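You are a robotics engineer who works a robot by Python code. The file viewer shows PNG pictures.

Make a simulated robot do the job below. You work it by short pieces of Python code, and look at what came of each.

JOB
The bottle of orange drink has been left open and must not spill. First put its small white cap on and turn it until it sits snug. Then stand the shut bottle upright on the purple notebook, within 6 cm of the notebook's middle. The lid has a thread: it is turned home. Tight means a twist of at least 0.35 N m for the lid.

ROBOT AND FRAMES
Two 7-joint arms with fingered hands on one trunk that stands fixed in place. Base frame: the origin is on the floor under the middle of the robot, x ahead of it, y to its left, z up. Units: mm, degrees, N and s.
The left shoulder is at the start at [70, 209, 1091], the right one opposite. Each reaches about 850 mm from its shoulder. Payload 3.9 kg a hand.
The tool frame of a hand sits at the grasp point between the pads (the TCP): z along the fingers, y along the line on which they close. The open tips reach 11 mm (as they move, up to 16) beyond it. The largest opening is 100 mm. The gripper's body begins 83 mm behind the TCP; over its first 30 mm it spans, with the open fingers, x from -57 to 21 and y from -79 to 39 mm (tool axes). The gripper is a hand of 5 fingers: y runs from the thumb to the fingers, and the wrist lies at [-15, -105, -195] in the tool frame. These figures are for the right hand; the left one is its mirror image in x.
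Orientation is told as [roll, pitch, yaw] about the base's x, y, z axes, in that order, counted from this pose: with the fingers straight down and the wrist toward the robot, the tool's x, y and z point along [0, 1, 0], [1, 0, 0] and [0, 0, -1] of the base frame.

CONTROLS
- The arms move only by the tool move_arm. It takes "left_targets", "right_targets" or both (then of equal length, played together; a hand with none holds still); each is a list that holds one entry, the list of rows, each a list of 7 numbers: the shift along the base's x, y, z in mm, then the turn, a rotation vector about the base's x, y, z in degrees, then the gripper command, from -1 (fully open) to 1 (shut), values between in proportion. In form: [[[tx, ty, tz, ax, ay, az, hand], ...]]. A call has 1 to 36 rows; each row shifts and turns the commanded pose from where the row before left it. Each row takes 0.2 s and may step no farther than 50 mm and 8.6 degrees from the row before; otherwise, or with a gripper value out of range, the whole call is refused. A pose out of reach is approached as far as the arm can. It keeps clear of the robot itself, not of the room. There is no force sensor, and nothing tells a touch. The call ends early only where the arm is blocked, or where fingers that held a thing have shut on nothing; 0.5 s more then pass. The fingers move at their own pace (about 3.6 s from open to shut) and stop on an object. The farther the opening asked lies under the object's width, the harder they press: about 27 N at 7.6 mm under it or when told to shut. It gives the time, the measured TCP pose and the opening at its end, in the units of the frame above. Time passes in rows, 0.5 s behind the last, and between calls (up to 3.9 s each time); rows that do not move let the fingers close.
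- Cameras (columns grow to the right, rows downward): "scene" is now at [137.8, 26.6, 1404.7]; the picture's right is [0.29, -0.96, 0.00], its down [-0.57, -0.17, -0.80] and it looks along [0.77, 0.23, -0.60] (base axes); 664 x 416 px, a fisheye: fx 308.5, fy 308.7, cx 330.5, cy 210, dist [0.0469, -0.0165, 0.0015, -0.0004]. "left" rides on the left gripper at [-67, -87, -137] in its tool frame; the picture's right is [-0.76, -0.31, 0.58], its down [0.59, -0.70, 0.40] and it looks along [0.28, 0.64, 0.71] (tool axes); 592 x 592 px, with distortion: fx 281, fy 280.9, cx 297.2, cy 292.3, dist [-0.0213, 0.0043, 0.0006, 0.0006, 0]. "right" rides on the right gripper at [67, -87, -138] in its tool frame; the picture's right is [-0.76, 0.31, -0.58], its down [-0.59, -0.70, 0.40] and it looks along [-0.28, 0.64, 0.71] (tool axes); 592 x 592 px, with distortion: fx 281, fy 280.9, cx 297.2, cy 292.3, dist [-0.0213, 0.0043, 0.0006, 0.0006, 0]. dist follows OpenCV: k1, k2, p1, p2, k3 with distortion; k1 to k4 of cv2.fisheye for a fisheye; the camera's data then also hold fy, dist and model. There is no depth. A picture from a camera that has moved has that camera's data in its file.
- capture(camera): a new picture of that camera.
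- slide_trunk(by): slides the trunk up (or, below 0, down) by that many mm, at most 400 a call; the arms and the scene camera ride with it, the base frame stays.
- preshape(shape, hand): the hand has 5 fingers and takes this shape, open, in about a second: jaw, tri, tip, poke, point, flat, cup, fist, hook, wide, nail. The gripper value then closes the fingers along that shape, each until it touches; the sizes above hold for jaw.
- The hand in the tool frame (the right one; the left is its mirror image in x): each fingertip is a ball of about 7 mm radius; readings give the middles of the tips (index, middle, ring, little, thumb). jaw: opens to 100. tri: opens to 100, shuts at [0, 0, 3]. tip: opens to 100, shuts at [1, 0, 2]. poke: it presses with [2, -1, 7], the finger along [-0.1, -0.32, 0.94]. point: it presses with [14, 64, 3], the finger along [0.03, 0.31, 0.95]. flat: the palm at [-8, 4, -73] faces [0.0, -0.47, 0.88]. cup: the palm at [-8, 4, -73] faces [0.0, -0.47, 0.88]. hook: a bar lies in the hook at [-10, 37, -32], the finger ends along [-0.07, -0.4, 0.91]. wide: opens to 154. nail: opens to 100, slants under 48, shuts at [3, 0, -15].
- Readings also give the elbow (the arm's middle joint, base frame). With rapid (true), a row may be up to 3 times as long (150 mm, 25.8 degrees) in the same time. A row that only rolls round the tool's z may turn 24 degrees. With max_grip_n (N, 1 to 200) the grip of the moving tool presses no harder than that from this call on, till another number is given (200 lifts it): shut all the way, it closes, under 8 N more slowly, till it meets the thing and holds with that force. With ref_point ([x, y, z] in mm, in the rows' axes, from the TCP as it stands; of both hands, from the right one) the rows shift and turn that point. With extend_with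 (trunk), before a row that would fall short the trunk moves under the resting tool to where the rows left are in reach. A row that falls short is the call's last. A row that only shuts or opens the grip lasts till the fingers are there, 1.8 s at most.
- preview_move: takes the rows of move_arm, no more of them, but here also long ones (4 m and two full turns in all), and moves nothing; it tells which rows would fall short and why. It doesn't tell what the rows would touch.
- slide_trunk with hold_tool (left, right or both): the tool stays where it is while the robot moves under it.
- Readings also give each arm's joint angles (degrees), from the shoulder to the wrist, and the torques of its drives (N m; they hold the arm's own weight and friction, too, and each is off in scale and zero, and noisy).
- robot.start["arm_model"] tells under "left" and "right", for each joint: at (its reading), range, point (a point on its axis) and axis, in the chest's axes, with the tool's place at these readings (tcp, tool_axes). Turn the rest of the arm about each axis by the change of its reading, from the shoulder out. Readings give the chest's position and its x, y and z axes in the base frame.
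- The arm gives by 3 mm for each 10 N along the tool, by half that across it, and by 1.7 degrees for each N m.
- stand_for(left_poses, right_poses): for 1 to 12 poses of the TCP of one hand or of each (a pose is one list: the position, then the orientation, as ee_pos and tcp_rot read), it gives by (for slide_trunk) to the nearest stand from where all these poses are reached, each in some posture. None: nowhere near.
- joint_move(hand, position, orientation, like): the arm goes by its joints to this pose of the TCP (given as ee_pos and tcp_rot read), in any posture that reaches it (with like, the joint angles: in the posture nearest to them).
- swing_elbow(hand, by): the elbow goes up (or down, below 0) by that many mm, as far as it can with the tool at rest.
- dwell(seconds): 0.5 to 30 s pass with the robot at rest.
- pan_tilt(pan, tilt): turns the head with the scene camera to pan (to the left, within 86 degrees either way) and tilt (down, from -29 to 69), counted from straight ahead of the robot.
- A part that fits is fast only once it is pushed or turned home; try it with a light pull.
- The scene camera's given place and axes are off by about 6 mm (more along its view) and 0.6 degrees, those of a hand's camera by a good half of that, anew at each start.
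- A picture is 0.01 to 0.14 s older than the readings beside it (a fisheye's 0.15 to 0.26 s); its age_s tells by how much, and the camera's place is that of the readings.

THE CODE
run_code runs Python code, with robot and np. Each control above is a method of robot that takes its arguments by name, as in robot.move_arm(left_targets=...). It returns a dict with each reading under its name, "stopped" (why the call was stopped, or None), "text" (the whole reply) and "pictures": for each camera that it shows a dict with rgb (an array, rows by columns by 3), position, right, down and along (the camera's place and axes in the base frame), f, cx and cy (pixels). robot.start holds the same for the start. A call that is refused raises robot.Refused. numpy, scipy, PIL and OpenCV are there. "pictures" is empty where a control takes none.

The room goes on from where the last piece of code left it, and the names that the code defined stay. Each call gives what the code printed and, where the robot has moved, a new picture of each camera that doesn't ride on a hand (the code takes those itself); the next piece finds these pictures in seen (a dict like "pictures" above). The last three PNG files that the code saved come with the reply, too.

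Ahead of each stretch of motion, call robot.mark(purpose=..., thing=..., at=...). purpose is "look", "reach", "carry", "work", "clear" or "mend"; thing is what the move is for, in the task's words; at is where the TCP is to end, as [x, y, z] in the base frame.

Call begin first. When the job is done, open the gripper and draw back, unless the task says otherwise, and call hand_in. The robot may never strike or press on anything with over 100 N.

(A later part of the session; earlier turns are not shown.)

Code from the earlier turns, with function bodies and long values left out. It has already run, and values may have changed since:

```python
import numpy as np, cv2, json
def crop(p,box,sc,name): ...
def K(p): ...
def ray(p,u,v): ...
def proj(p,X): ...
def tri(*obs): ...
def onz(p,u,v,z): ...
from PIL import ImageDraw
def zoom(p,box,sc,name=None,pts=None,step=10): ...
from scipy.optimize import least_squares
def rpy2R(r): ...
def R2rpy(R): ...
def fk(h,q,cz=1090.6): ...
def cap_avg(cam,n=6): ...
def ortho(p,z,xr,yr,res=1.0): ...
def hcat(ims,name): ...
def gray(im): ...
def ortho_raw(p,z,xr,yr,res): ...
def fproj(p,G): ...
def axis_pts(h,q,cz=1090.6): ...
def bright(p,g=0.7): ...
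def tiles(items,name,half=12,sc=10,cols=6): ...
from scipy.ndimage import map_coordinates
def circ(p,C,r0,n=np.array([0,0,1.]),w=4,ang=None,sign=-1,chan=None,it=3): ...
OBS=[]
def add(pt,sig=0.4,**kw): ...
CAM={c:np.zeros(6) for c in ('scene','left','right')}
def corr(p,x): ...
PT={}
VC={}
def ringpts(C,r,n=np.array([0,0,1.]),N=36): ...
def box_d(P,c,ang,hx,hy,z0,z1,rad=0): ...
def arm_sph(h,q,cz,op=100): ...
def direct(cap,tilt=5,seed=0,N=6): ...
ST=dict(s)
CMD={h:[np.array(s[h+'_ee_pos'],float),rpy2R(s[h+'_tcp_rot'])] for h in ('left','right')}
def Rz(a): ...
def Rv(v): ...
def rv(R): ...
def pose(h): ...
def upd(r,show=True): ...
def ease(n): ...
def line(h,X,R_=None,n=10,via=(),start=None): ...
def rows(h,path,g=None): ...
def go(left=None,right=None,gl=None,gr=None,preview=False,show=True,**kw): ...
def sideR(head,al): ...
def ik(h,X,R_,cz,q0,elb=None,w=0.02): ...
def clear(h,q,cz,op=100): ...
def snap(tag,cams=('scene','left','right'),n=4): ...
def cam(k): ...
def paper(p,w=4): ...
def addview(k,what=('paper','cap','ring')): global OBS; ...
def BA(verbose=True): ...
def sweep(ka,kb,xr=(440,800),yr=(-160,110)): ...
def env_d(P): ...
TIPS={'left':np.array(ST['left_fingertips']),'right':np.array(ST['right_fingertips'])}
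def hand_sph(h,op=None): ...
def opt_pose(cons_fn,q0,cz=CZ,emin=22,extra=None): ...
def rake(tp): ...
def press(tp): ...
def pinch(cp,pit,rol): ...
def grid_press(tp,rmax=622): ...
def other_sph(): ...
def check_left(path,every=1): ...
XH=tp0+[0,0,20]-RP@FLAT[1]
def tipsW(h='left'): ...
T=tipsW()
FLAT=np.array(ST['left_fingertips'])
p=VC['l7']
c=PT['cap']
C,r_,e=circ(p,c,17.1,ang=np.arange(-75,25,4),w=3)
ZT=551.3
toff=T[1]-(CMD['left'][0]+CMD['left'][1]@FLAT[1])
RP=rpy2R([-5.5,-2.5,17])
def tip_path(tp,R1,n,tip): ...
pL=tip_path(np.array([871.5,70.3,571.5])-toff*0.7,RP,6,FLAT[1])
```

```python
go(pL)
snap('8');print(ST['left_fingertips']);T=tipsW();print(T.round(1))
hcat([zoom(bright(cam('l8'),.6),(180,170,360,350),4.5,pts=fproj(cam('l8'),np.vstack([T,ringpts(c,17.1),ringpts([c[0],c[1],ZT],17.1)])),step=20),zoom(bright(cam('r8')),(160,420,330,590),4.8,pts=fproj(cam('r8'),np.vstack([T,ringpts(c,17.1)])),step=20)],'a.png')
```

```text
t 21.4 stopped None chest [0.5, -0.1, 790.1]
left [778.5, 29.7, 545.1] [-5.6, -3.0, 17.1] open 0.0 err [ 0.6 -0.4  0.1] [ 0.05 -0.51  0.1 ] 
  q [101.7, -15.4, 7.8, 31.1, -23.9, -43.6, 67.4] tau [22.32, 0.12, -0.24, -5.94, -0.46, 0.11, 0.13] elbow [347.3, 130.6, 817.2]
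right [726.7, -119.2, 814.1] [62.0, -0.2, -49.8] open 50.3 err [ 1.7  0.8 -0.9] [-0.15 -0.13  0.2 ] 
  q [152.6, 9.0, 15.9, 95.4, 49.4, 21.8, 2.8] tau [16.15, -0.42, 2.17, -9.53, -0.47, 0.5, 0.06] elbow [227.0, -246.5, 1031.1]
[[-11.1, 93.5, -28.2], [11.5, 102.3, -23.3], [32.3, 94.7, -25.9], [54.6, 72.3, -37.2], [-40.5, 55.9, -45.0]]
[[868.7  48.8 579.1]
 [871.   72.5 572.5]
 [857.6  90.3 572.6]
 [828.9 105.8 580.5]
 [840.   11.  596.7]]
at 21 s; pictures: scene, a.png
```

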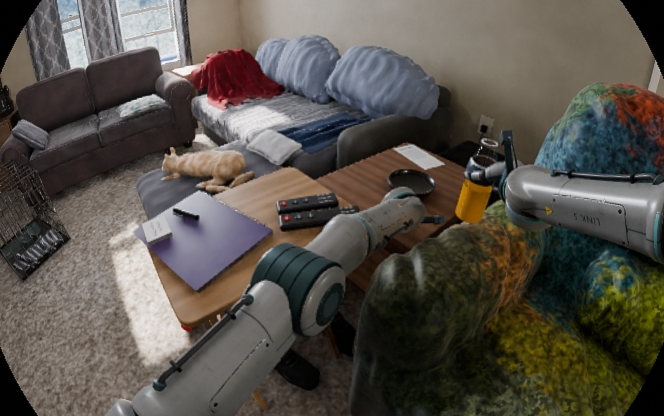

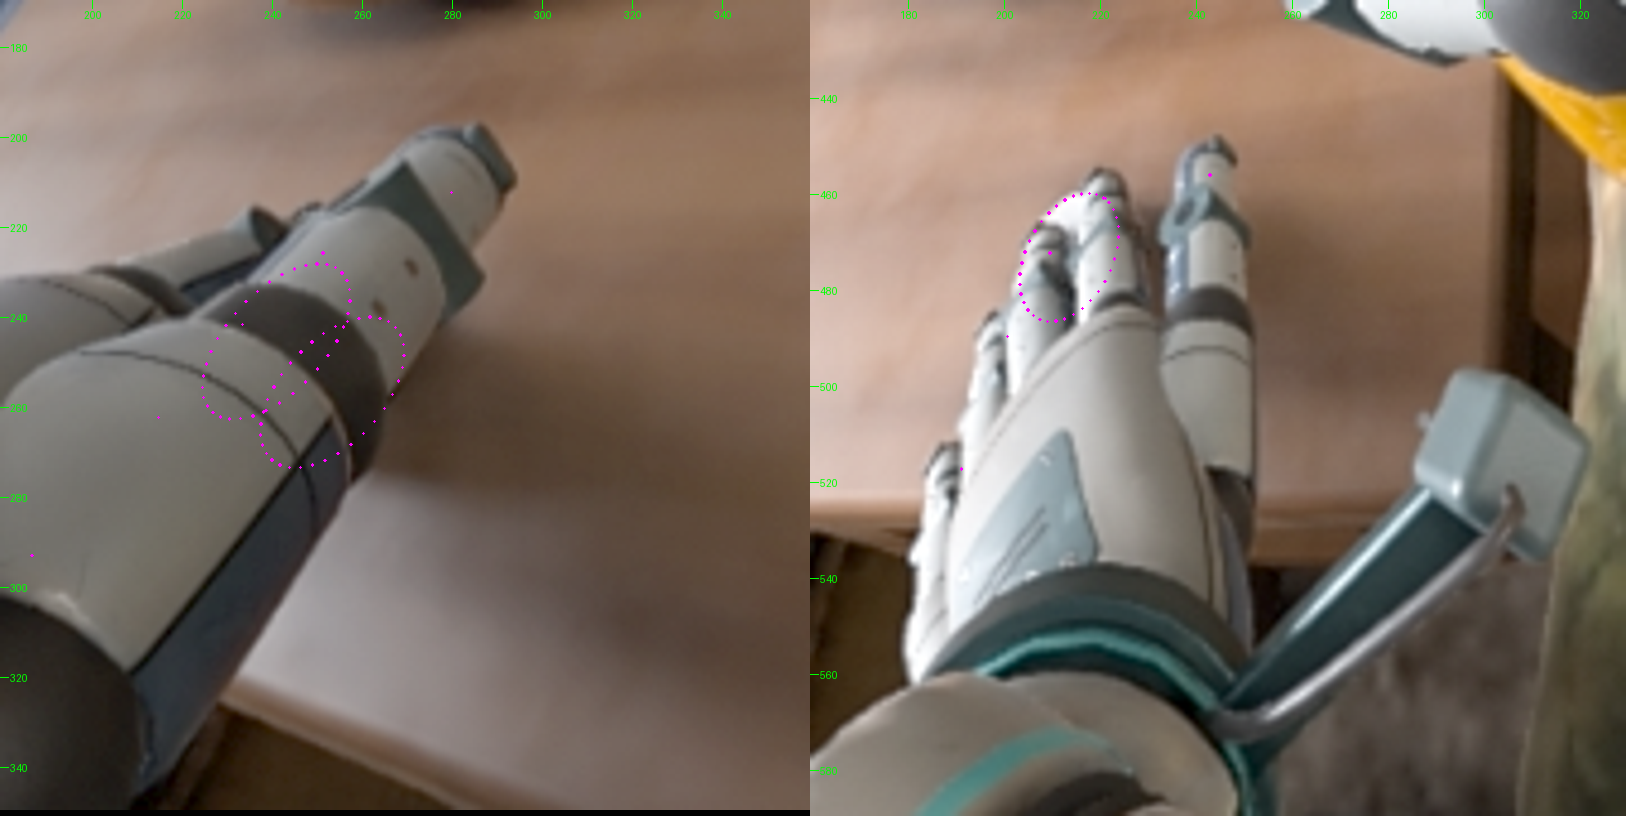

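```python
t0=CMD['left'][0]+CMD['left'][1]@FLAT[1];print(t0)
tE=t0+np.array([798-869.8,6-69.4,-2]);RE=rpy2R([-7,13,11])
robot.mark(purpose='work',thing='small white cap',at=[float(a) for a in tE-RE@FLAT[1]])
f=0.12;t1=t0+(tE-t0)*f;t1[2]=tE[2];R1=Rv(rv(RE@RP.T)*f)@RP
X0=CMD['left'][0].copy()
pL=[(X0-[0,0,2],RP)]
for t in (0.3,0.7,1):
    Rt=Rv(rv(RE@RP.T)*f*t)@RP;tt=t0+(t1-t0)*t;tt[2]=tE[2];pL.append((tt-Rt@FLAT[1],Rt))
go(pL)
snap('9');print(ST['left_fingertips']);T9=tipsW();print(T9.round(1))
c9=c+np.append((t1-t0)[:2],0)
hcat([zoom(bright(cam('l9'),.6),(180,170,360,350),4.5,pts=fproj(cam('l9'),np.vstack([T9,ringpts(c9,17.1),ringpts([c9[0],c9[1],ZT],17.1)])),step=20),zoom(cam('r9'),(180,440,260,520),10,pts=fproj(cam('r9'),np.vstack([T9,ringpts(c9,17.1)])),step=20)],'a.png')
```

```text
[870.84867165  71.31568351 570.90675408]
t 22.7 stopped None chest [0.4, -0.0, 790.1]
left [769.8, 22.4, 546.9] [-5.5, -1.2, 16.4] open 0.0 err [ 1.8 -1.   0.6] [ 0.25 -0.52  0.1 ] 
  q [103.9, -15.4, 9.1, 34.2, -22.9, -44.2, 66.7] tau [20.94, 0.4, 0.09, -5.53, -0.22, 0.07, 0.07] elbow [342.5, 126.7, 828.3]
right [726.6, -119.2, 814.2] [62.0, -0.2, -49.8] open 50.3 err [ 1.6  0.8 -0.8] [-0.15 -0.13  0.2 ] 
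  q [152.6, 9.0, 15.9, 95.4, 49.4, 21.8, 2.8] tau [16.37, -1.02, 2.36, -9.56, -0.46, 0.41, 0.07] elbow [227.0, -246.5, 1031.1]
[[-11.1, 93.5, -28.2], [10.1, 103.2, -22.3], [32.3, 94.7, -25.9], [54.6, 72.3, -37.2], [-40.5, 55.9, -45.0]]
[[861.2  40.6 578. ]
 [864.9  63.1 570.3]
 [850.4  82.2 571.6]
 [822.2  98.2 580.2]
 [832.6   3.4 596.7]]
at 23 s; pictures: scene, a.png
```

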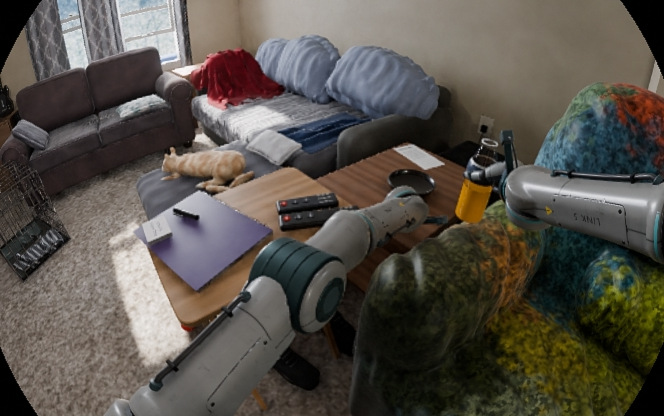

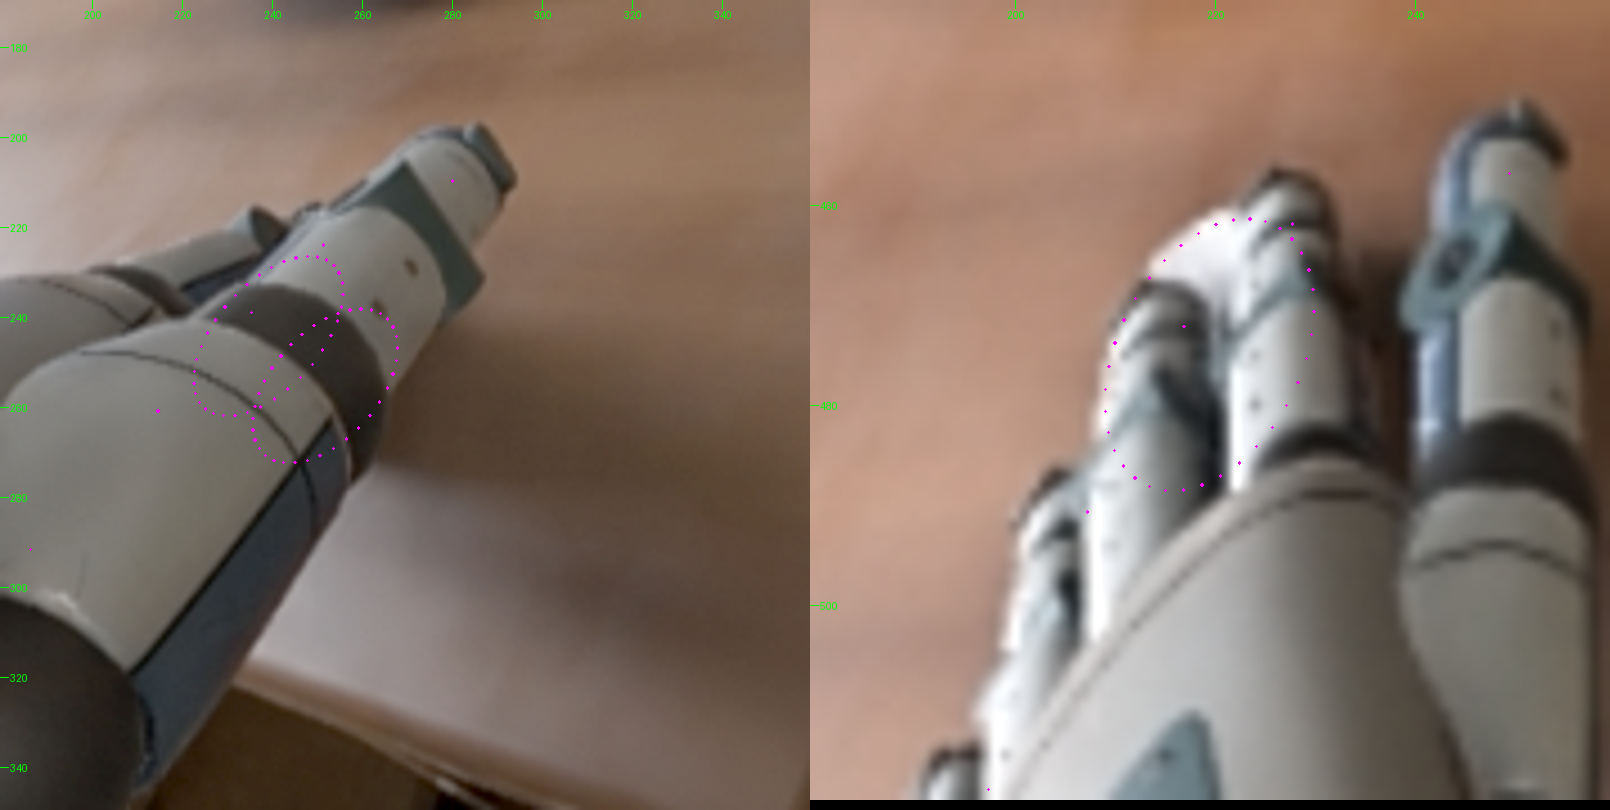

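```python
RE=rpy2R([-6,14,9])
pL=tip_path(tE+[-0.7,0,0],RE,12,FLAT[1])
check_left(pL,2);go(pL,preview=True)
```

```text
0 [766.  22. 547.] [104. -15.  10.  34. -22. -45.  66.] 0.0 {'chair': (20, 3), 'light': (22, 11), 'rem': (43, 11), 'brown': (10, 17)} other 24 [3, 45]
2 [756.  16. 551.] [106. -15.  12.  37. -21. -46.  64.] 0.0 {'chair': (20, 2), 'light': (26, 11), 'rem': (46, 11), 'brown': (10, 17)} other 22 [3, 45]
4 [740.   6. 556.] [109. -14.  15.  40. -19. -48.  62.] 0.0 {'chair': (17, 2), 'light': (34, 11), 'rem': (52, 11), 'brown': (10, 17)} other 21 [3, 45]
6 [724.  -4. 562.] [111. -13.  18.  42. -17. -51.  61.] 0.0 {'chair': (17, 2), 'light': (40, 12), 'rem': (60, 11), 'brown': (10, 17)} other 23 [3, 45]
8 [709. -13. 568.] [112. -12.  20.  43. -15. -54.  59.] 0.0 {'chair': (17, 28), 'light': (48, 12), 'rem': (67, 12), 'brown': (10, 17)} other 26 [3, 46]
10 [699. -19. 572.] [113. -12.  22.  44. -14. -56.  59.] 0.0 {'chair': (11, 28), 'light': (53, 12), 'rem': (72, 12), 'brown': (10, 17)} other 28 [3, 46]
11 [697. -21. 573.] [113. -12.  22.  44. -14. -57.  58.] 0.0 {'chair': (10, 28), 'light': (54, 12), 'rem': (73, 12), 'brown': (10, 17)} other 28 [3, 46]
left_targets max step 9.9 1.8
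every row is in reach
left fingertips at the last pose, as now bent (base frame): [[794.0, -15.0, 579.0], [799.0, 8.0, 569.0], [787.0, 28.0, 572.0], [764.0, 48.0, 587.0], [768.0, -47.0, 607.0]]
at 23 s; pictures: scene
```

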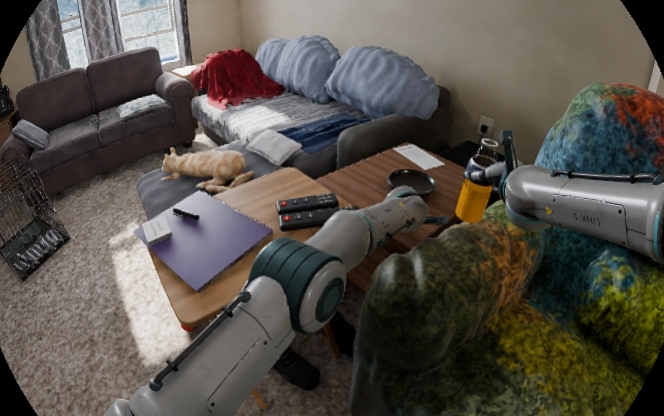

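```python
def min_clear(path):
    q=np.array(ST['left_joint angles']);O,ro=other_sph();cz=ST['chest position'][2];m={};emin=180
    for X,R_ in path:
        q,e=ik('left',X,R_,cz,q);A,r=arm_sph('left',q,cz);D=np.linalg.norm(A[:,None]-O,axis=2)-r[:,None]-ro
        E={k:(v-r).min() for k,v in env_d(A).items()};E['other']=D.min();emin=min(emin,q[3])
        for k,v in E.items(): m[k]=min(m.get(k,999),int(v))
    return m,round(emin)
for rpy in ([-9,17,3],[-10,17,6],[-11,18,7],[-9,19,5]):
    print(rpy,min_clear(tip_path(tE+[-0.7,0,0],rpy2R(rpy),12,FLAT[1])),((FLAT-FLAT[1])@rpy2R(rpy).T)[:,2].round(1))
```

```text
[-9, 17, 3] ({'chair': 20, 'light': 22, 'rem': 43, 'rem1': 110, 'nb': 224, 'box': 379, 'brown': 10, 'other': 24}, 34) [10.9  0.   1.9 15.8 42.2]
[-10, 17, 6] ({'chair': 20, 'light': 22, 'rem': 43, 'rem1': 110, 'nb': 224, 'box': 383, 'brown': 10, 'other': 24}, 34) [11.3  0.   1.6 15.  43. ]
[-11, 18, 7] ({'chair': 20, 'light': 22, 'rem': 43, 'rem1': 110, 'nb': 224, 'box': 381, 'brown': 10, 'other': 23}, 34) [11.7  0.   1.3 14.7 44.3]
[-9, 19, 5] ({'chair': 21, 'light': 22, 'rem': 43, 'rem1': 110, 'nb': 224, 'box': 380, 'brown': 10, 'other': 23}, 34) [11.1  0.   2.2 16.7 43.4]
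at 23 s; pictures: none, as the robot has not moved
```

```python
RE=rpy2R([-10,17,6])
pL=tip_path(tE+[-0.7,0,0.5],RE,12,FLAT[1])
robot.mark(purpose='work',thing='small white cap',at=[float(a) for a in pL[-1][0]])
go(pL)
snap('10');print(ST['left_fingertips']);T9=tipsW();print(T9.round(1))
c9=np.array([798,6,c[2]])
hcat([zoom(bright(cam('l10'),.6),(180,170,360,350),4.5,pts=fproj(cam('l10'),np.vstack([T9,ringpts(c9,17.1),ringpts([c9[0],c9[1],ZT],17.1)])),step=20),zoom(cam('r10'),(220,440,320,540),8,pts=fproj(cam('r10'),np.vstack([T9,ringpts(c9,17.1)])),step=20)],'a.png')
```

```text
t 25.6 stopped None chest [0.3, -0.0, 790.1]
left [696.6, -18.6, 581.4] [-9.7, 16.6, 6.0] open 0.0 err [-0.2 -1.9  1.8] [ 0.33 -0.37 -0.09] 
  q [112.0, -8.7, 25.4, 42.6, -10.7, -58.4, 53.3] tau [19.7, 0.03, 1.71, -4.64, 0.33, -0.05, 0.05] elbow [340.3, 152.4, 871.3]
right [726.5, -119.2, 814.3] [62.0, -0.2, -49.8] open 50.3 err [ 1.5  0.8 -0.7] [-0.15 -0.13  0.2 ] 
  q [152.6, 9.0, 15.9, 95.4, 49.4, 21.8, 2.8] tau [15.95, -0.85, 2.09, -9.26, -0.41, 0.44, 0.0] elbow [227.0, -246.5, 1031.1]
[[-11.1, 93.5, -28.2], [11.9, 101.1, -21.3], [32.3, 94.7, -25.9], [54.6, 72.3, -37.2], [-40.5, 55.9, -45.0]]
[[794.8 -14.5 583.1]
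 [796.8   7.3 570.7]
 [788.8  27.5 573.6]
 [767.   49.2 587.1]
 [767.8 -43.6 614.5]]
at 26 s; pictures: scene, a.png
```

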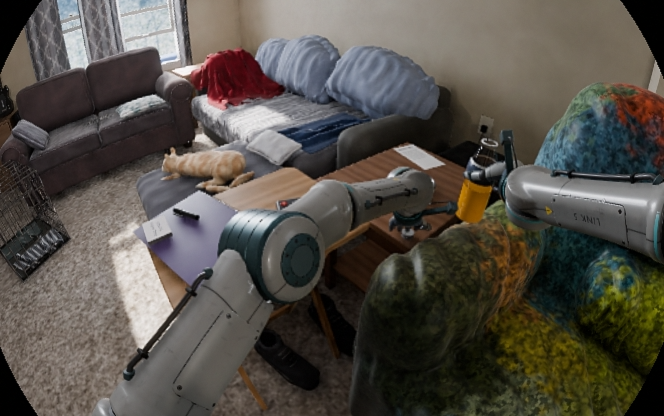

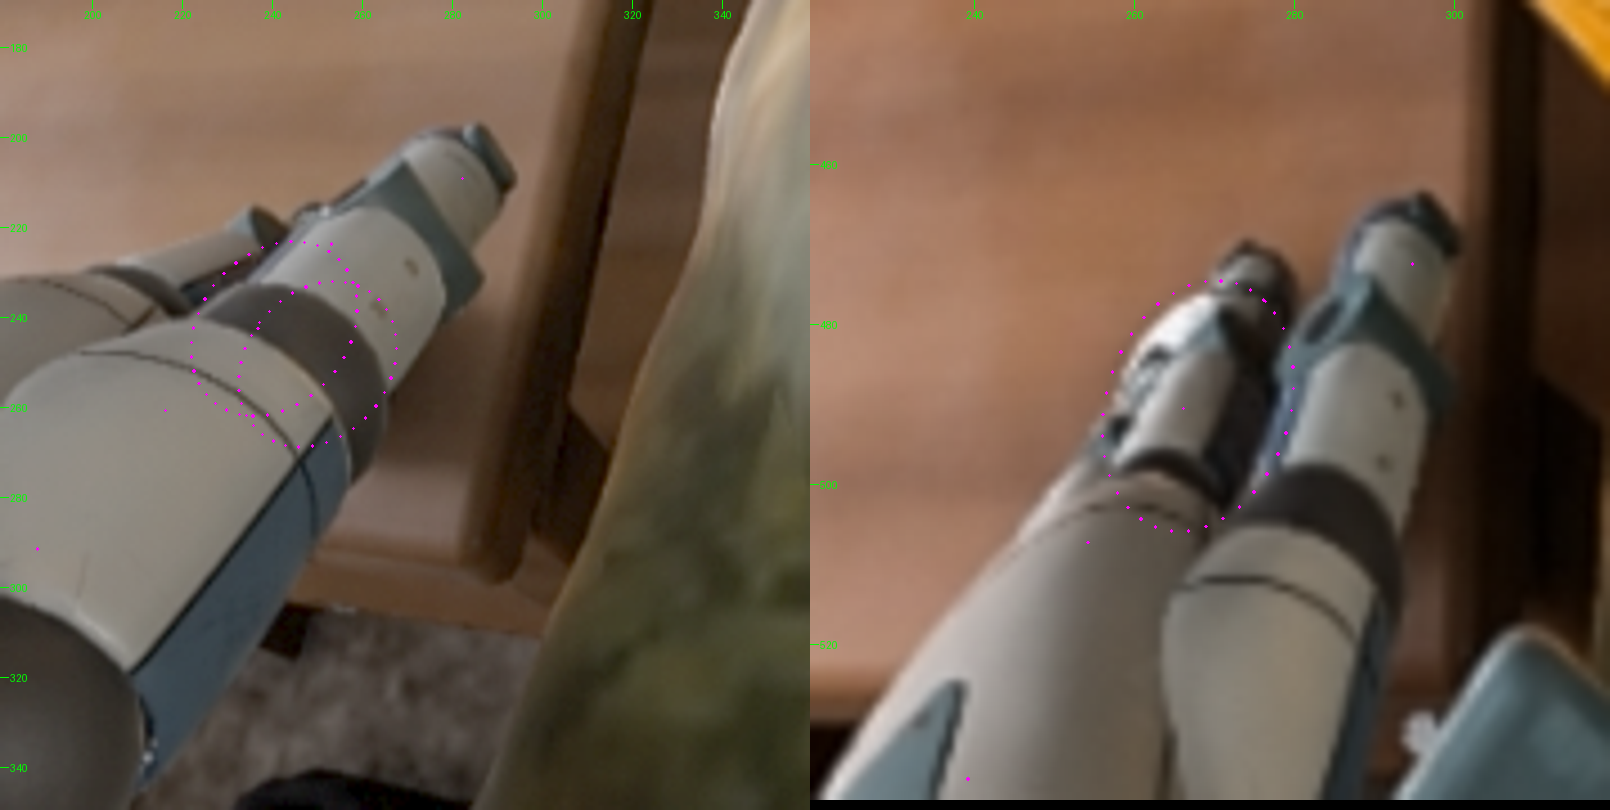

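```python
RC=rpy2R([-14,-3,5]);XC=np.array([796,5.5,606.])
X0=CMD['left'][0].copy()
pL=line('left',XC,RC,10,via=[X0+[25,5,32]],start=(X0+[0,0,6],RE))
pL=[(X0+[0,0,6],RE)]+pL
print([(X+FLAT@R_.T)[:,2].min().round(1) for X,R_ in pL]);m=min_clear(pL);print(m)
assert min(m[0]['chair'],m[0]['light'],m[0]['other'])>15
robot.mark(purpose='reach',thing='small white cap',at=[796.,5.5,565.])
go(pL)
r=upd(robot.preshape(shape='tri',hand='left'))
snap('11');print(ST['left_fingertips']);T=tipsW();print(T.round(1))
hcat([zoom(bright(cam(k),.8),(100,150,500,592),2.2,pts=fproj(cam(k),T),step=50) for k in ('l11','r11')],'a.png')
```

```text
[np.float64(575.4), np.float64(578.5), np.float64(584.4), np.float64(592.6), np.float64(602.5), np.float64(610.6), np.float64(617.3), np.float64(622.7), np.float64(625.8), np.float64(627.5), np.float64(628.2)]
({'chair': 24, 'light': 43, 'rem': 53, 'rem1': 105, 'nb': 204, 'box': 364, 'brown': 17, 'other': 34}, 22)
t 28.4 stopped None chest [0.5, -0.1, 790.1]
left [795.3, 5.0, 604.9] [-13.8, -2.8, 5.0] open 0.0 err [-0.7 -0.5 -1.1] [0.18 0.22 0.01] 
  q [100.6, -9.9, 23.1, 21.5, -16.0, -45.1, 42.4] tau [24.25, -0.06, 0.48, -5.94, -0.26, 0.43, 0.14] elbow [355.0, 148.8, 814.1]
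right [726.8, -119.2, 814.1] [62.0, -0.2, -49.8] open 50.3 err [ 1.8  0.8 -0.9] [-0.15 -0.13  0.2 ] 
  q [152.6, 9.0, 15.9, 95.4, 49.4, 21.8, 2.8] tau [16.08, -0.1, 2.1, -9.27, -0.49, 0.49, 0.03] elbow [227.0, -246.5, 1031.1]
t 29.3 stopped None chest [0.6, -0.0, 790.1]
left [795.4, 5.2, 605.0] [-13.8, -3.0, 4.9] open 99.9 err [-0.6 -0.3 -1. ] [ 0.2   0.02 -0.09] 
  q [100.6, -9.8, 23.0, 21.6, -16.1, -45.1, 42.4] tau [23.96, 0.05, 0.64, -6.1, -0.16, 0.3, 0.07] elbow [352.9, 149.4, 819.0]
right [726.9, -119.2, 814.0] [62.0, -0.1, -49.8] open 49.9 err [ 1.9  0.8 -1. ] [-0.08 -0.06  0.2 ] 
  q [152.6, 9.0, 15.9, 95.4, 49.4, 21.8, 2.8] tau [16.32, -0.19, 2.61, -9.6, -0.46, 0.49, 0.06] elbow [227.0, -246.5, 1031.1]
[[-8.9, 56.7, 0.1], [9.5, 60.3, 3.0], [25.1, -12.9, -32.5], [37.1, -13.2, -40.2], [-7.2, -50.5, 6.1]]
[[852.5   1.4 610. ]
 [854.9  18.8 603. ]
 [778.5  36.  629.9]
 [776.8  49.4 634.5]
 [746.1  -7.5 598.2]]
at 29 s; pictures: scene, a.png
```

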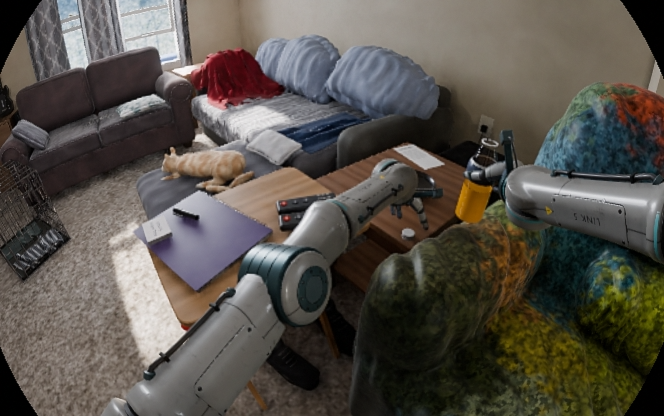

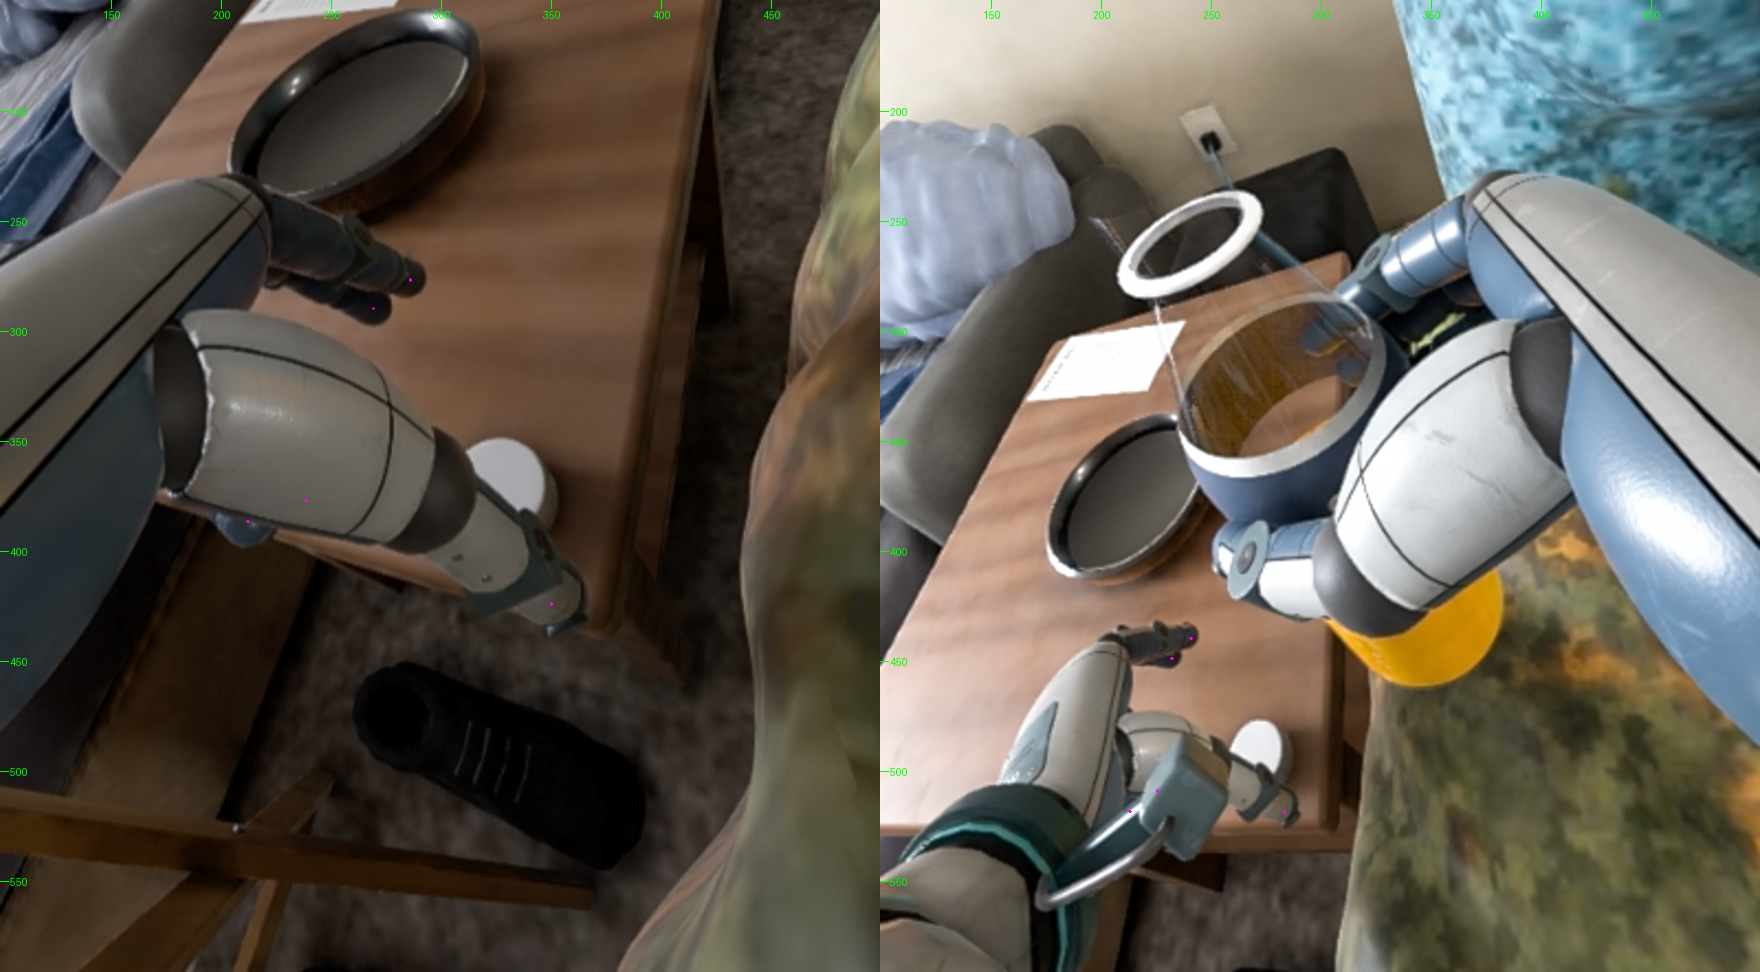

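```python
def edge_pts(p,C,r0,ang,n=np.array([0,0,1.]),w=3,sign=-1,chan=None):
    im=np.asarray(p['rgb']).astype(float);im=im.min(2) if chan is None else chan(im)
    n=n/np.linalg.norm(n);e1=np.cross([0,1,0],n);e1/=np.linalg.norm(e1);e2=np.cross(n,e1);out=[]
    for a in np.radians(ang):
        uv=fproj(p,np.array([C+r0*(np.cos(t)*e1+np.sin(t)*e2) for t in (a,a+.01)]+[C]));t=uv[1]-uv[0];t/=np.linalg.norm(t);m=np.array([t[1],-t[0]])
        if m@(uv[0]-uv[2])<0:m=-m
        q=uv[0]+np.arange(-w,w,.05)[:,None]*m;g=sign*np.gradient(map_coordinates(im,[q[:,1],q[:,0]],order=3,prefilter=False));i=g.argmax()
        if 2<i<len(g)-3 and g[i]>0.2: out.append(q[i])
    return np.array(out)
def fit_fixed(p,C,r0,ang,n=np.array([0,0,1.]),w=4):
    C=np.array(C,float)
    for k in range(3):
        uv=edge_pts(p,C,r0,ang,n,w);P=[]
        for a in uv:
            o,d=ray(p,*a);P.append(o+d*((C-o)@n)/(d@n))
        P=np.array(P);o=least_squares(lambda x:np.append(np.linalg.norm(P-x,axis=1)-r0,10*(x-C)@n),C,loss='cauchy',f_scale=.3);C=o.x
    return C,np.median(abs(o.fun)),uv
ims=[];ob=[]
for k,ang in (('l11',np.arange(-120,30,5)),('r11',np.arange(-110,70,5))):
    p=cam(k);C,e,uv=fit_fixed(p,[796,5,567.3],17.1,ang);print(k,C.round(1),e);u,v=fproj(p,C)[0];ob.append((p,u,v));u,v=int(u),int(v)
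    ims.append(zoom(bright(p),(u-35,v-35,u+35,v+35),10,pts=np.vstack([fproj(p,ringpts(C,17.1)),fproj(p,ringpts(C-[0,0,16],17.1))])))
print(tri(*ob));hcat(ims,'a.png')
```

```text
l11 [793.1   4.6 567.3] 0.15635627096061278
r11 [793.7   4.7 567.3] 0.14489712885828965
(array([791.7,   3.8, 570.7]), [0.2, 0.2])
at 29 s; pictures: a.png
```

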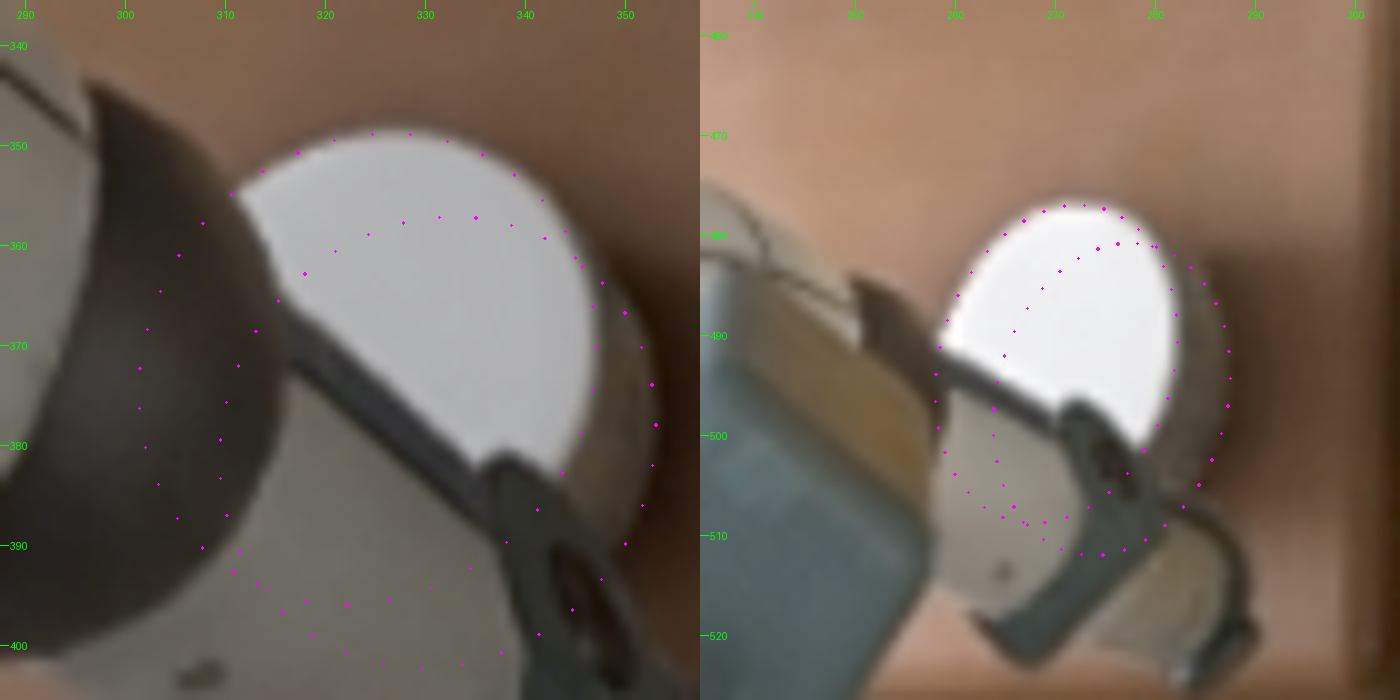

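```python
c=np.array([793.2,4.6,567.3]);RC=rpy2R([-13,-3,4])
TIPS['left']=np.array([[-8.9,40,2],[9.5,42,4],[25,20,-20],[40,15,-30],[0,-42,4.]])
XC=np.array([c[0],c[1],ZT+11.5])-RC@[0,0.8,3.5]+[0.5,0.3,0.5]
pL=line('left',XC,RC,10);print(XC,min_clear(pL));go(pL,preview=True)
go(pL,gl=0.0)
snap('12');print(ST['left_fingertips']);T=tipsW();print(T.round(1),np.linalg.norm(T[:,:2]-c[:2],axis=1).round(1))
hcat([zoom(bright(cam('l12'),.6),(240,260,380,420),5,pts=fproj(cam('l12'),np.vstack([T,ringpts(c,17.1)])),step=20),zoom(bright(cam('r12')),(220,440,320,540),8,pts=fproj(cam('r12'),np.vstack([T,ringpts(c,17.1)])),step=20)],'a.png')
```

```text
[792.6700749    5.61723189 566.66375277] ({'chair': 10, 'light': 26, 'rem': 39, 'rem1': 102, 'nb': 192, 'box': 359, 'brown': 3, 'other': 37}, 22)
left_targets max step 5.6 0.2
every row is in reach
left fingertips at the last pose, as now bent (base frame): [[849.0, -1.0, 572.0], [852.0, 17.0, 565.0], [776.0, 35.0, 592.0], [774.0, 48.0, 597.0], [743.0, -6.0, 560.0]]
t 31.5 stopped None chest [0.6, -0.1, 790.1]
left [793.0, 4.5, 567.1] [-13.1, -3.1, 3.9] open 48.4 err [ 0.3 -1.1  0.4] [-0.09 -0.11 -0.11] 
  q [98.2, -9.9, 21.3, 23.7, -17.6, -39.7, 40.9] tau [23.15, 0.16, 0.5, -6.04, -0.21, 0.38, 0.13] elbow [353.0, 151.7, 806.0]
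right [726.9, -119.2, 814.0] [62.0, -0.2, -49.8] open 50.0 err [ 1.9  0.8 -1. ] [-0.15 -0.13  0.2 ] 
  q [152.6, 9.0, 15.9, 95.4, 49.4, 21.8, 2.8] tau [16.09, -0.5, 2.39, -9.44, -0.47, 0.47, 0.05] elbow [227.0, -246.5, 1031.1]
[[-9.2, 32.5, 3.6], [9.5, 31.7, 3.1], [24.2, -17.3, -41.6], [34.0, -15.4, -48.8], [-0.7, -33.7, 3.2]]
[[ 8.261e+02 -3.000e+00  5.674e+02]
 [ 8.243e+02  1.520e+01  5.636e+02]
 [ 7.716e+02  3.610e+01  6.011e+02]
 [ 7.725e+02  4.740e+01  6.060e+02]
 [ 7.597e+02  8.000e-01  5.623e+02]] [33.8 32.8 38.2 47.5 33.7]
at 32 s; pictures: scene, a.png
```

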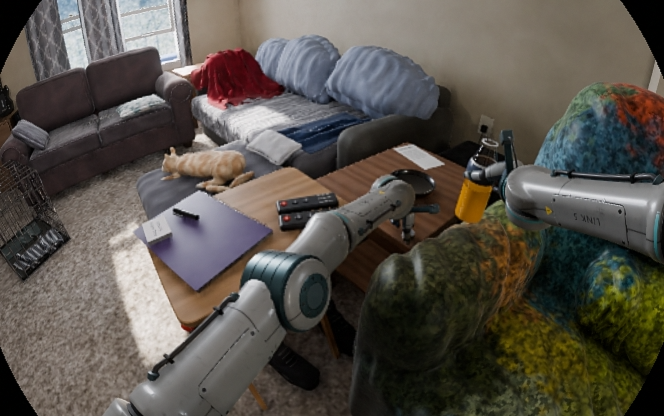

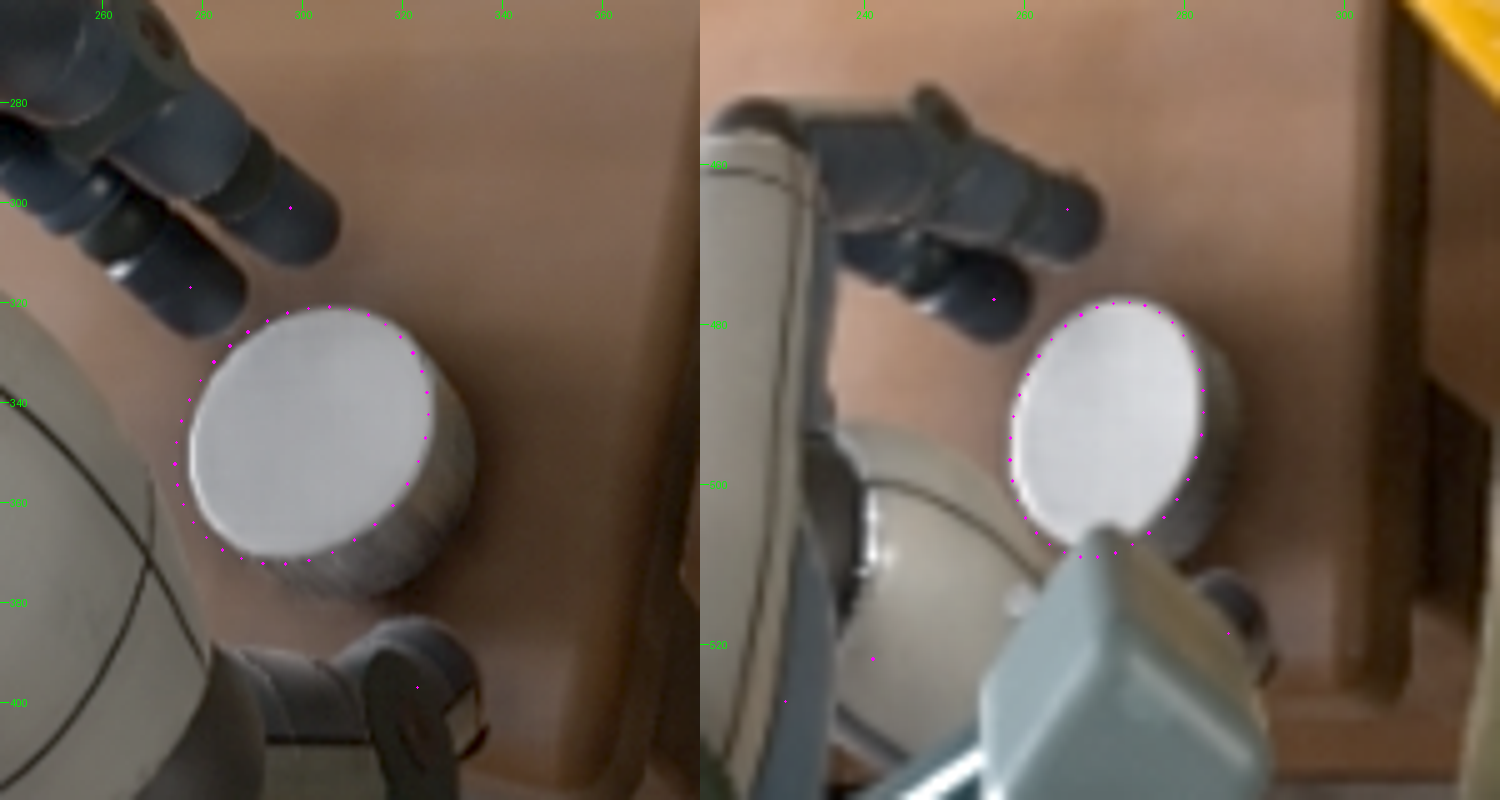

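```python
np.set_printoptions(suppress=True)
print(circ(cam('l12'),c,17,w=3))
X0=CMD['left'][0].copy();X1=X0+[0.3,0,-4]
go([((X0+X1)/2,RC),(X1,RC)]+[(X1,RC)]*5,gl=[0,0,1,1,1,1,1],max_grip_n=14)
snap('13');print(ST['left_fingertips']);T=tipsW();print(T.round(1),np.linalg.norm(T[:,:2]-c[:2],axis=1).round(1))
hcat([zoom(bright(cam('l13'),.6),(240,260,380,420),5,pts=fproj(cam('l13'),np.vstack([T,ringpts(c,17.1)])),step=20),zoom(bright(cam('r13')),(220,440,320,540),8,pts=fproj(cam('r13'),np.vstack([T,ringpts(c,17.1)])),step=20)],'a.png')
```

```text
(array([793.02496948,   3.42283121, 567.3       ]), np.float64(16.468970053402092), np.float64(0.09703411939830353))
t 34.5 stopped None chest [0.3, -0.1, 790.1]
left [792.9, 5.2, 564.4] [-13.2, -3.1, 4.0] open 22.9 err [-0.1 -0.4  1.7] [-0.19 -0.11 -0.01] 
  q [97.3, -10.0, 21.3, 22.6, -17.5, -39.9, 40.7] tau [21.81, -0.67, 0.63, -5.24, -0.13, 0.07, 0.06] elbow [354.5, 151.8, 799.1]
right [726.6, -119.2, 814.2] [62.0, -0.2, -49.8] open 49.3 err [ 1.6  0.8 -0.8] [-0.15 -0.13  0.2 ] 
  q [152.6, 9.0, 15.9, 95.4, 49.4, 21.8, 2.8] tau [16.11, -0.61, 2.67, -9.96, -0.44, 0.49, 0.03] elbow [227.0, -246.5, 1031.1]
[[-8.5, 17.4, 4.0], [8.2, 17.3, 3.8], [22.6, -19.9, -54.2], [31.7, -15.9, -61.6], [-0.5, -23.8, 2.7]]
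[[811.   -2.7 563.4]
 [809.9  13.5 559.8]
 [768.1  37.9 610.9]
 [771.1  48.7 616.2]
 [769.4   2.5 560.6]] [19.2 19.  41.7 49.3 23.9]
at 35 s; pictures: scene, a.png
```

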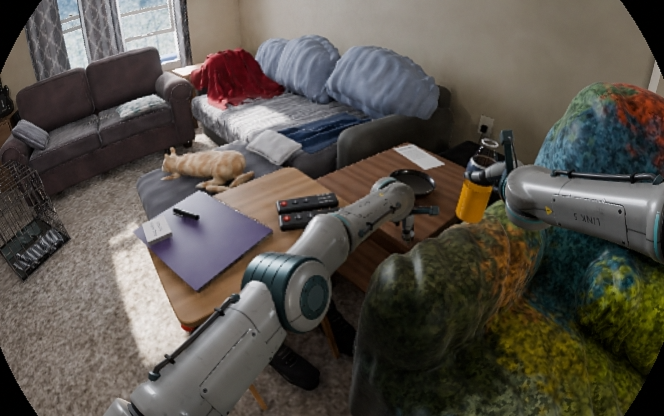

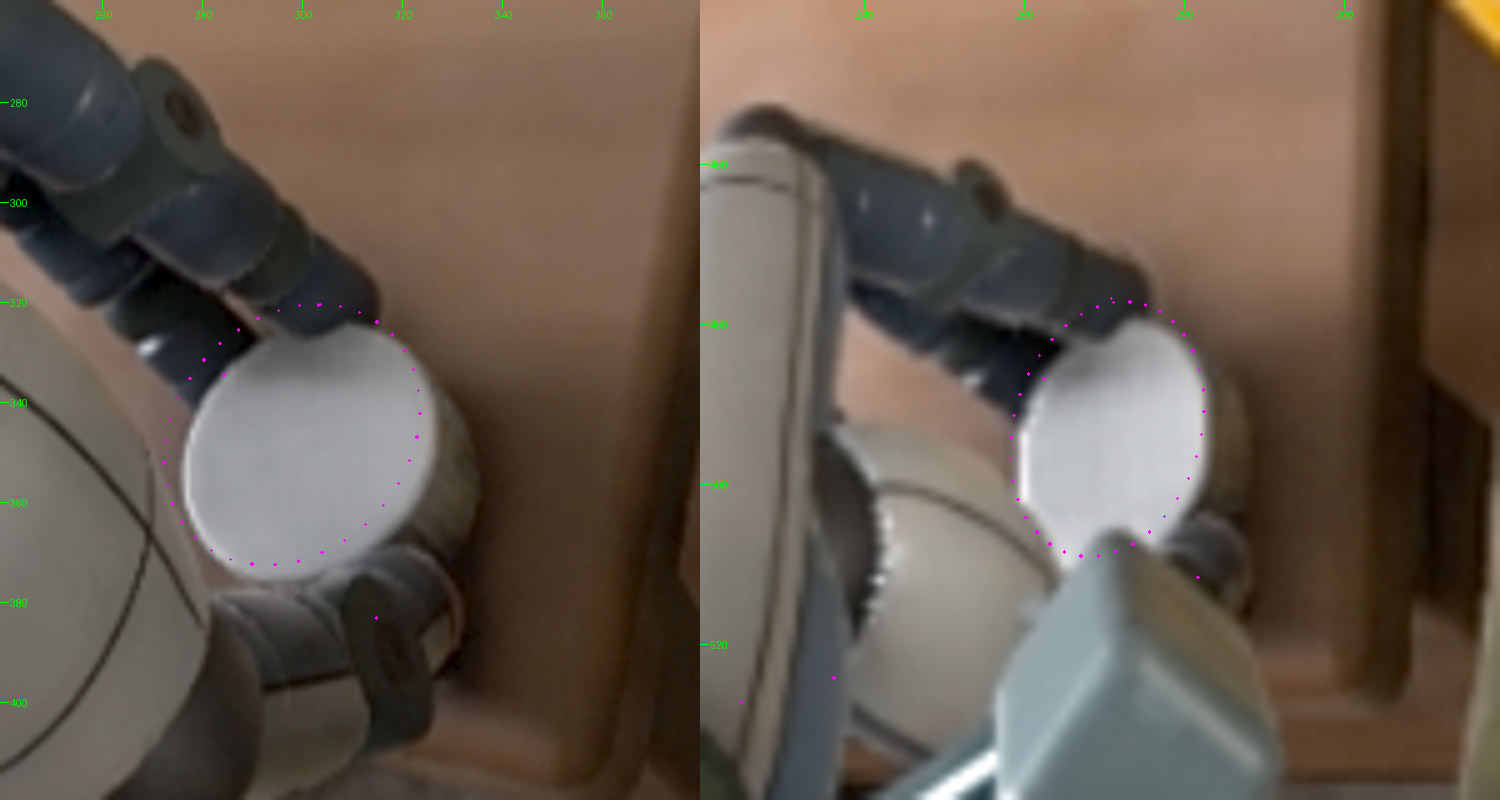

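```python
SP=np.array([572,238,660.])
ims=[]
for k in ('l0','l5','s0'):
    im=ortho(cam(k),660,(470,670),(140,340),0.35);d=ImageDraw.Draw(im);a,b_=(340-SP[1])/.35,(670-SP[0])/.35;d.ellipse([a-32/.35,b_-32/.35,a+32/.35,b_+32/.35],outline=(255,0,255));ims.append(im)
hcat(ims,'a.png')
RT=Rz(-4)@RC
def yaw_scan(P0,cz,Rt):
    out={}
    for sgn in (1,-1):
        q=np.array([140,8,5,96,-40,-11,41.])
        for ya in range(0,sgn*200,sgn*10):
            q,e=ik('left',P0,Rz(ya)@Rt,cz,q,elb=cz+300,w=0.03)
            if e>1.5: break
            out[ya]=q
    return out
for cz in (950,1020,1090):
    o=yaw_scan(SP+[0,0,195],cz,RT);print(cz,min(o),max(o))
    for ya in sorted(o)[::4]: print('   ',ya,o[ya].round())
    for head in (60,80,100):
        q,e=ik('right',SP+[0,0,111],sideR(head,28),cz,np.array(ST['right_joint angles']),w=0.03);print('  R',head,q.round(),round(e,1),fk('right',q,cz)[2][[3,5]].round().tolist())
```

```text
950 -120 130
    -120 [ 112.   12.   12.   26.   87. -164.  -41.]
    -80 [ 134.   14.   -8.   62.   69. -106.  -64.]
    -40 [154.  23.  -4.  91.  43. -57. -54.]
    0 [166.  30.   2. 111. -26. -21.  20.]
    40 [166. -14.  -7. 115.  -4. -15.  56.]
    80 [159. -19.  -1. 102. -17. -54. 127.]
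    120 [ 143.  -13.    2.   77.    1. -100.  172.]
  R 60 [128. -23.  41.  91.  26.  55.  16.] 0.0 [[287.0, -78.0, 1090.0], [391.0, 135.0, 849.0]]
  R 80 [118.  -6.  45.  92.  -1.  39.  18.] 0.1 [[331.0, -158.0, 1065.0], [437.0, 80.0, 849.0]]
  R 100 [ 97.  11.  65.  83.   6.  10. -14.] 0.1 [[357.0, -237.0, 974.0], [500.0, 43.0, 849.0]]
1020 -130 130
    -130 [ 104.    8.    4.   23.   87. -162.  -56.]
    -90 [ 123.   13.   -6.   57.   68. -108.  -73.]
    -50 [142.  20.  -7.  86.  56. -64. -70.]
    -10 [156.  38.   4. 109. -23. -16.  -1.]
    30 [157.  -7.  -7. 118. -14.   1.  47.]
    70 [153. -20.  -2. 109. -31. -35. 126.]
    110 [140. -10.   7.  87. -16. -84. 169.]
  R 60 [113. -23.  39.  85.  15.  61.  15.] 0.0 [[316.0, -79.0, 1100.0], [391.0, 135.0, 849.0]]
  R 80 [108. -10.  40.  86. -11.  43.  23.] 0.1 [[343.0, -141.0, 1088.0], [437.0, 80.0, 849.0]]
  R 100 [ 84.  11.  70.  77.  -3.   9. -18.] 0.1 [[355.0, -235.0, 977.0], [500.0, 43.0, 849.0]]
1090 -130 190
    -130 [  96.    8.    3.   19.   77. -148.  -70.]
    -90 [ 115.   14.   -5.   56.   66. -101.  -80.]
    -50 [133.  21.  -5.  85.  58. -58. -80.]
    -10 [144.  42.   8. 108. -45.  -7.  12.]
    30 [145. -11.  -9. 117. -15.  13.  47.]
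    70 [143.  -7.   5. 108.  97.  42. -46.]
    110 [131.  -9.   7.  86. 114.  78. -50.]
    150 [115.  -7.   3.  56. 118. 115. -50.]
    190 [ 96.  -1.  -2.  20. 108. 160. -57.]
  R 60 [ 98. -23.  36.  76.   5.  64.  13.] 0.1 [[329.0, -80.0, 1102.0], [391.0, 135.0, 849.0]]
  R 80 [ 98. -15.  34.  78. -18.  45.  29.] 0.1 [[345.0, -120.0, 1106.0], [437.0, 80.0, 849.0]]
  R 100 [ 69.   9.  78.  68.  -4.   5. -29.] 0.1 [[337.0, -224.0, 979.0], [500.0, 43.0, 849.0]]
at 35 s; pictures: a.png
```

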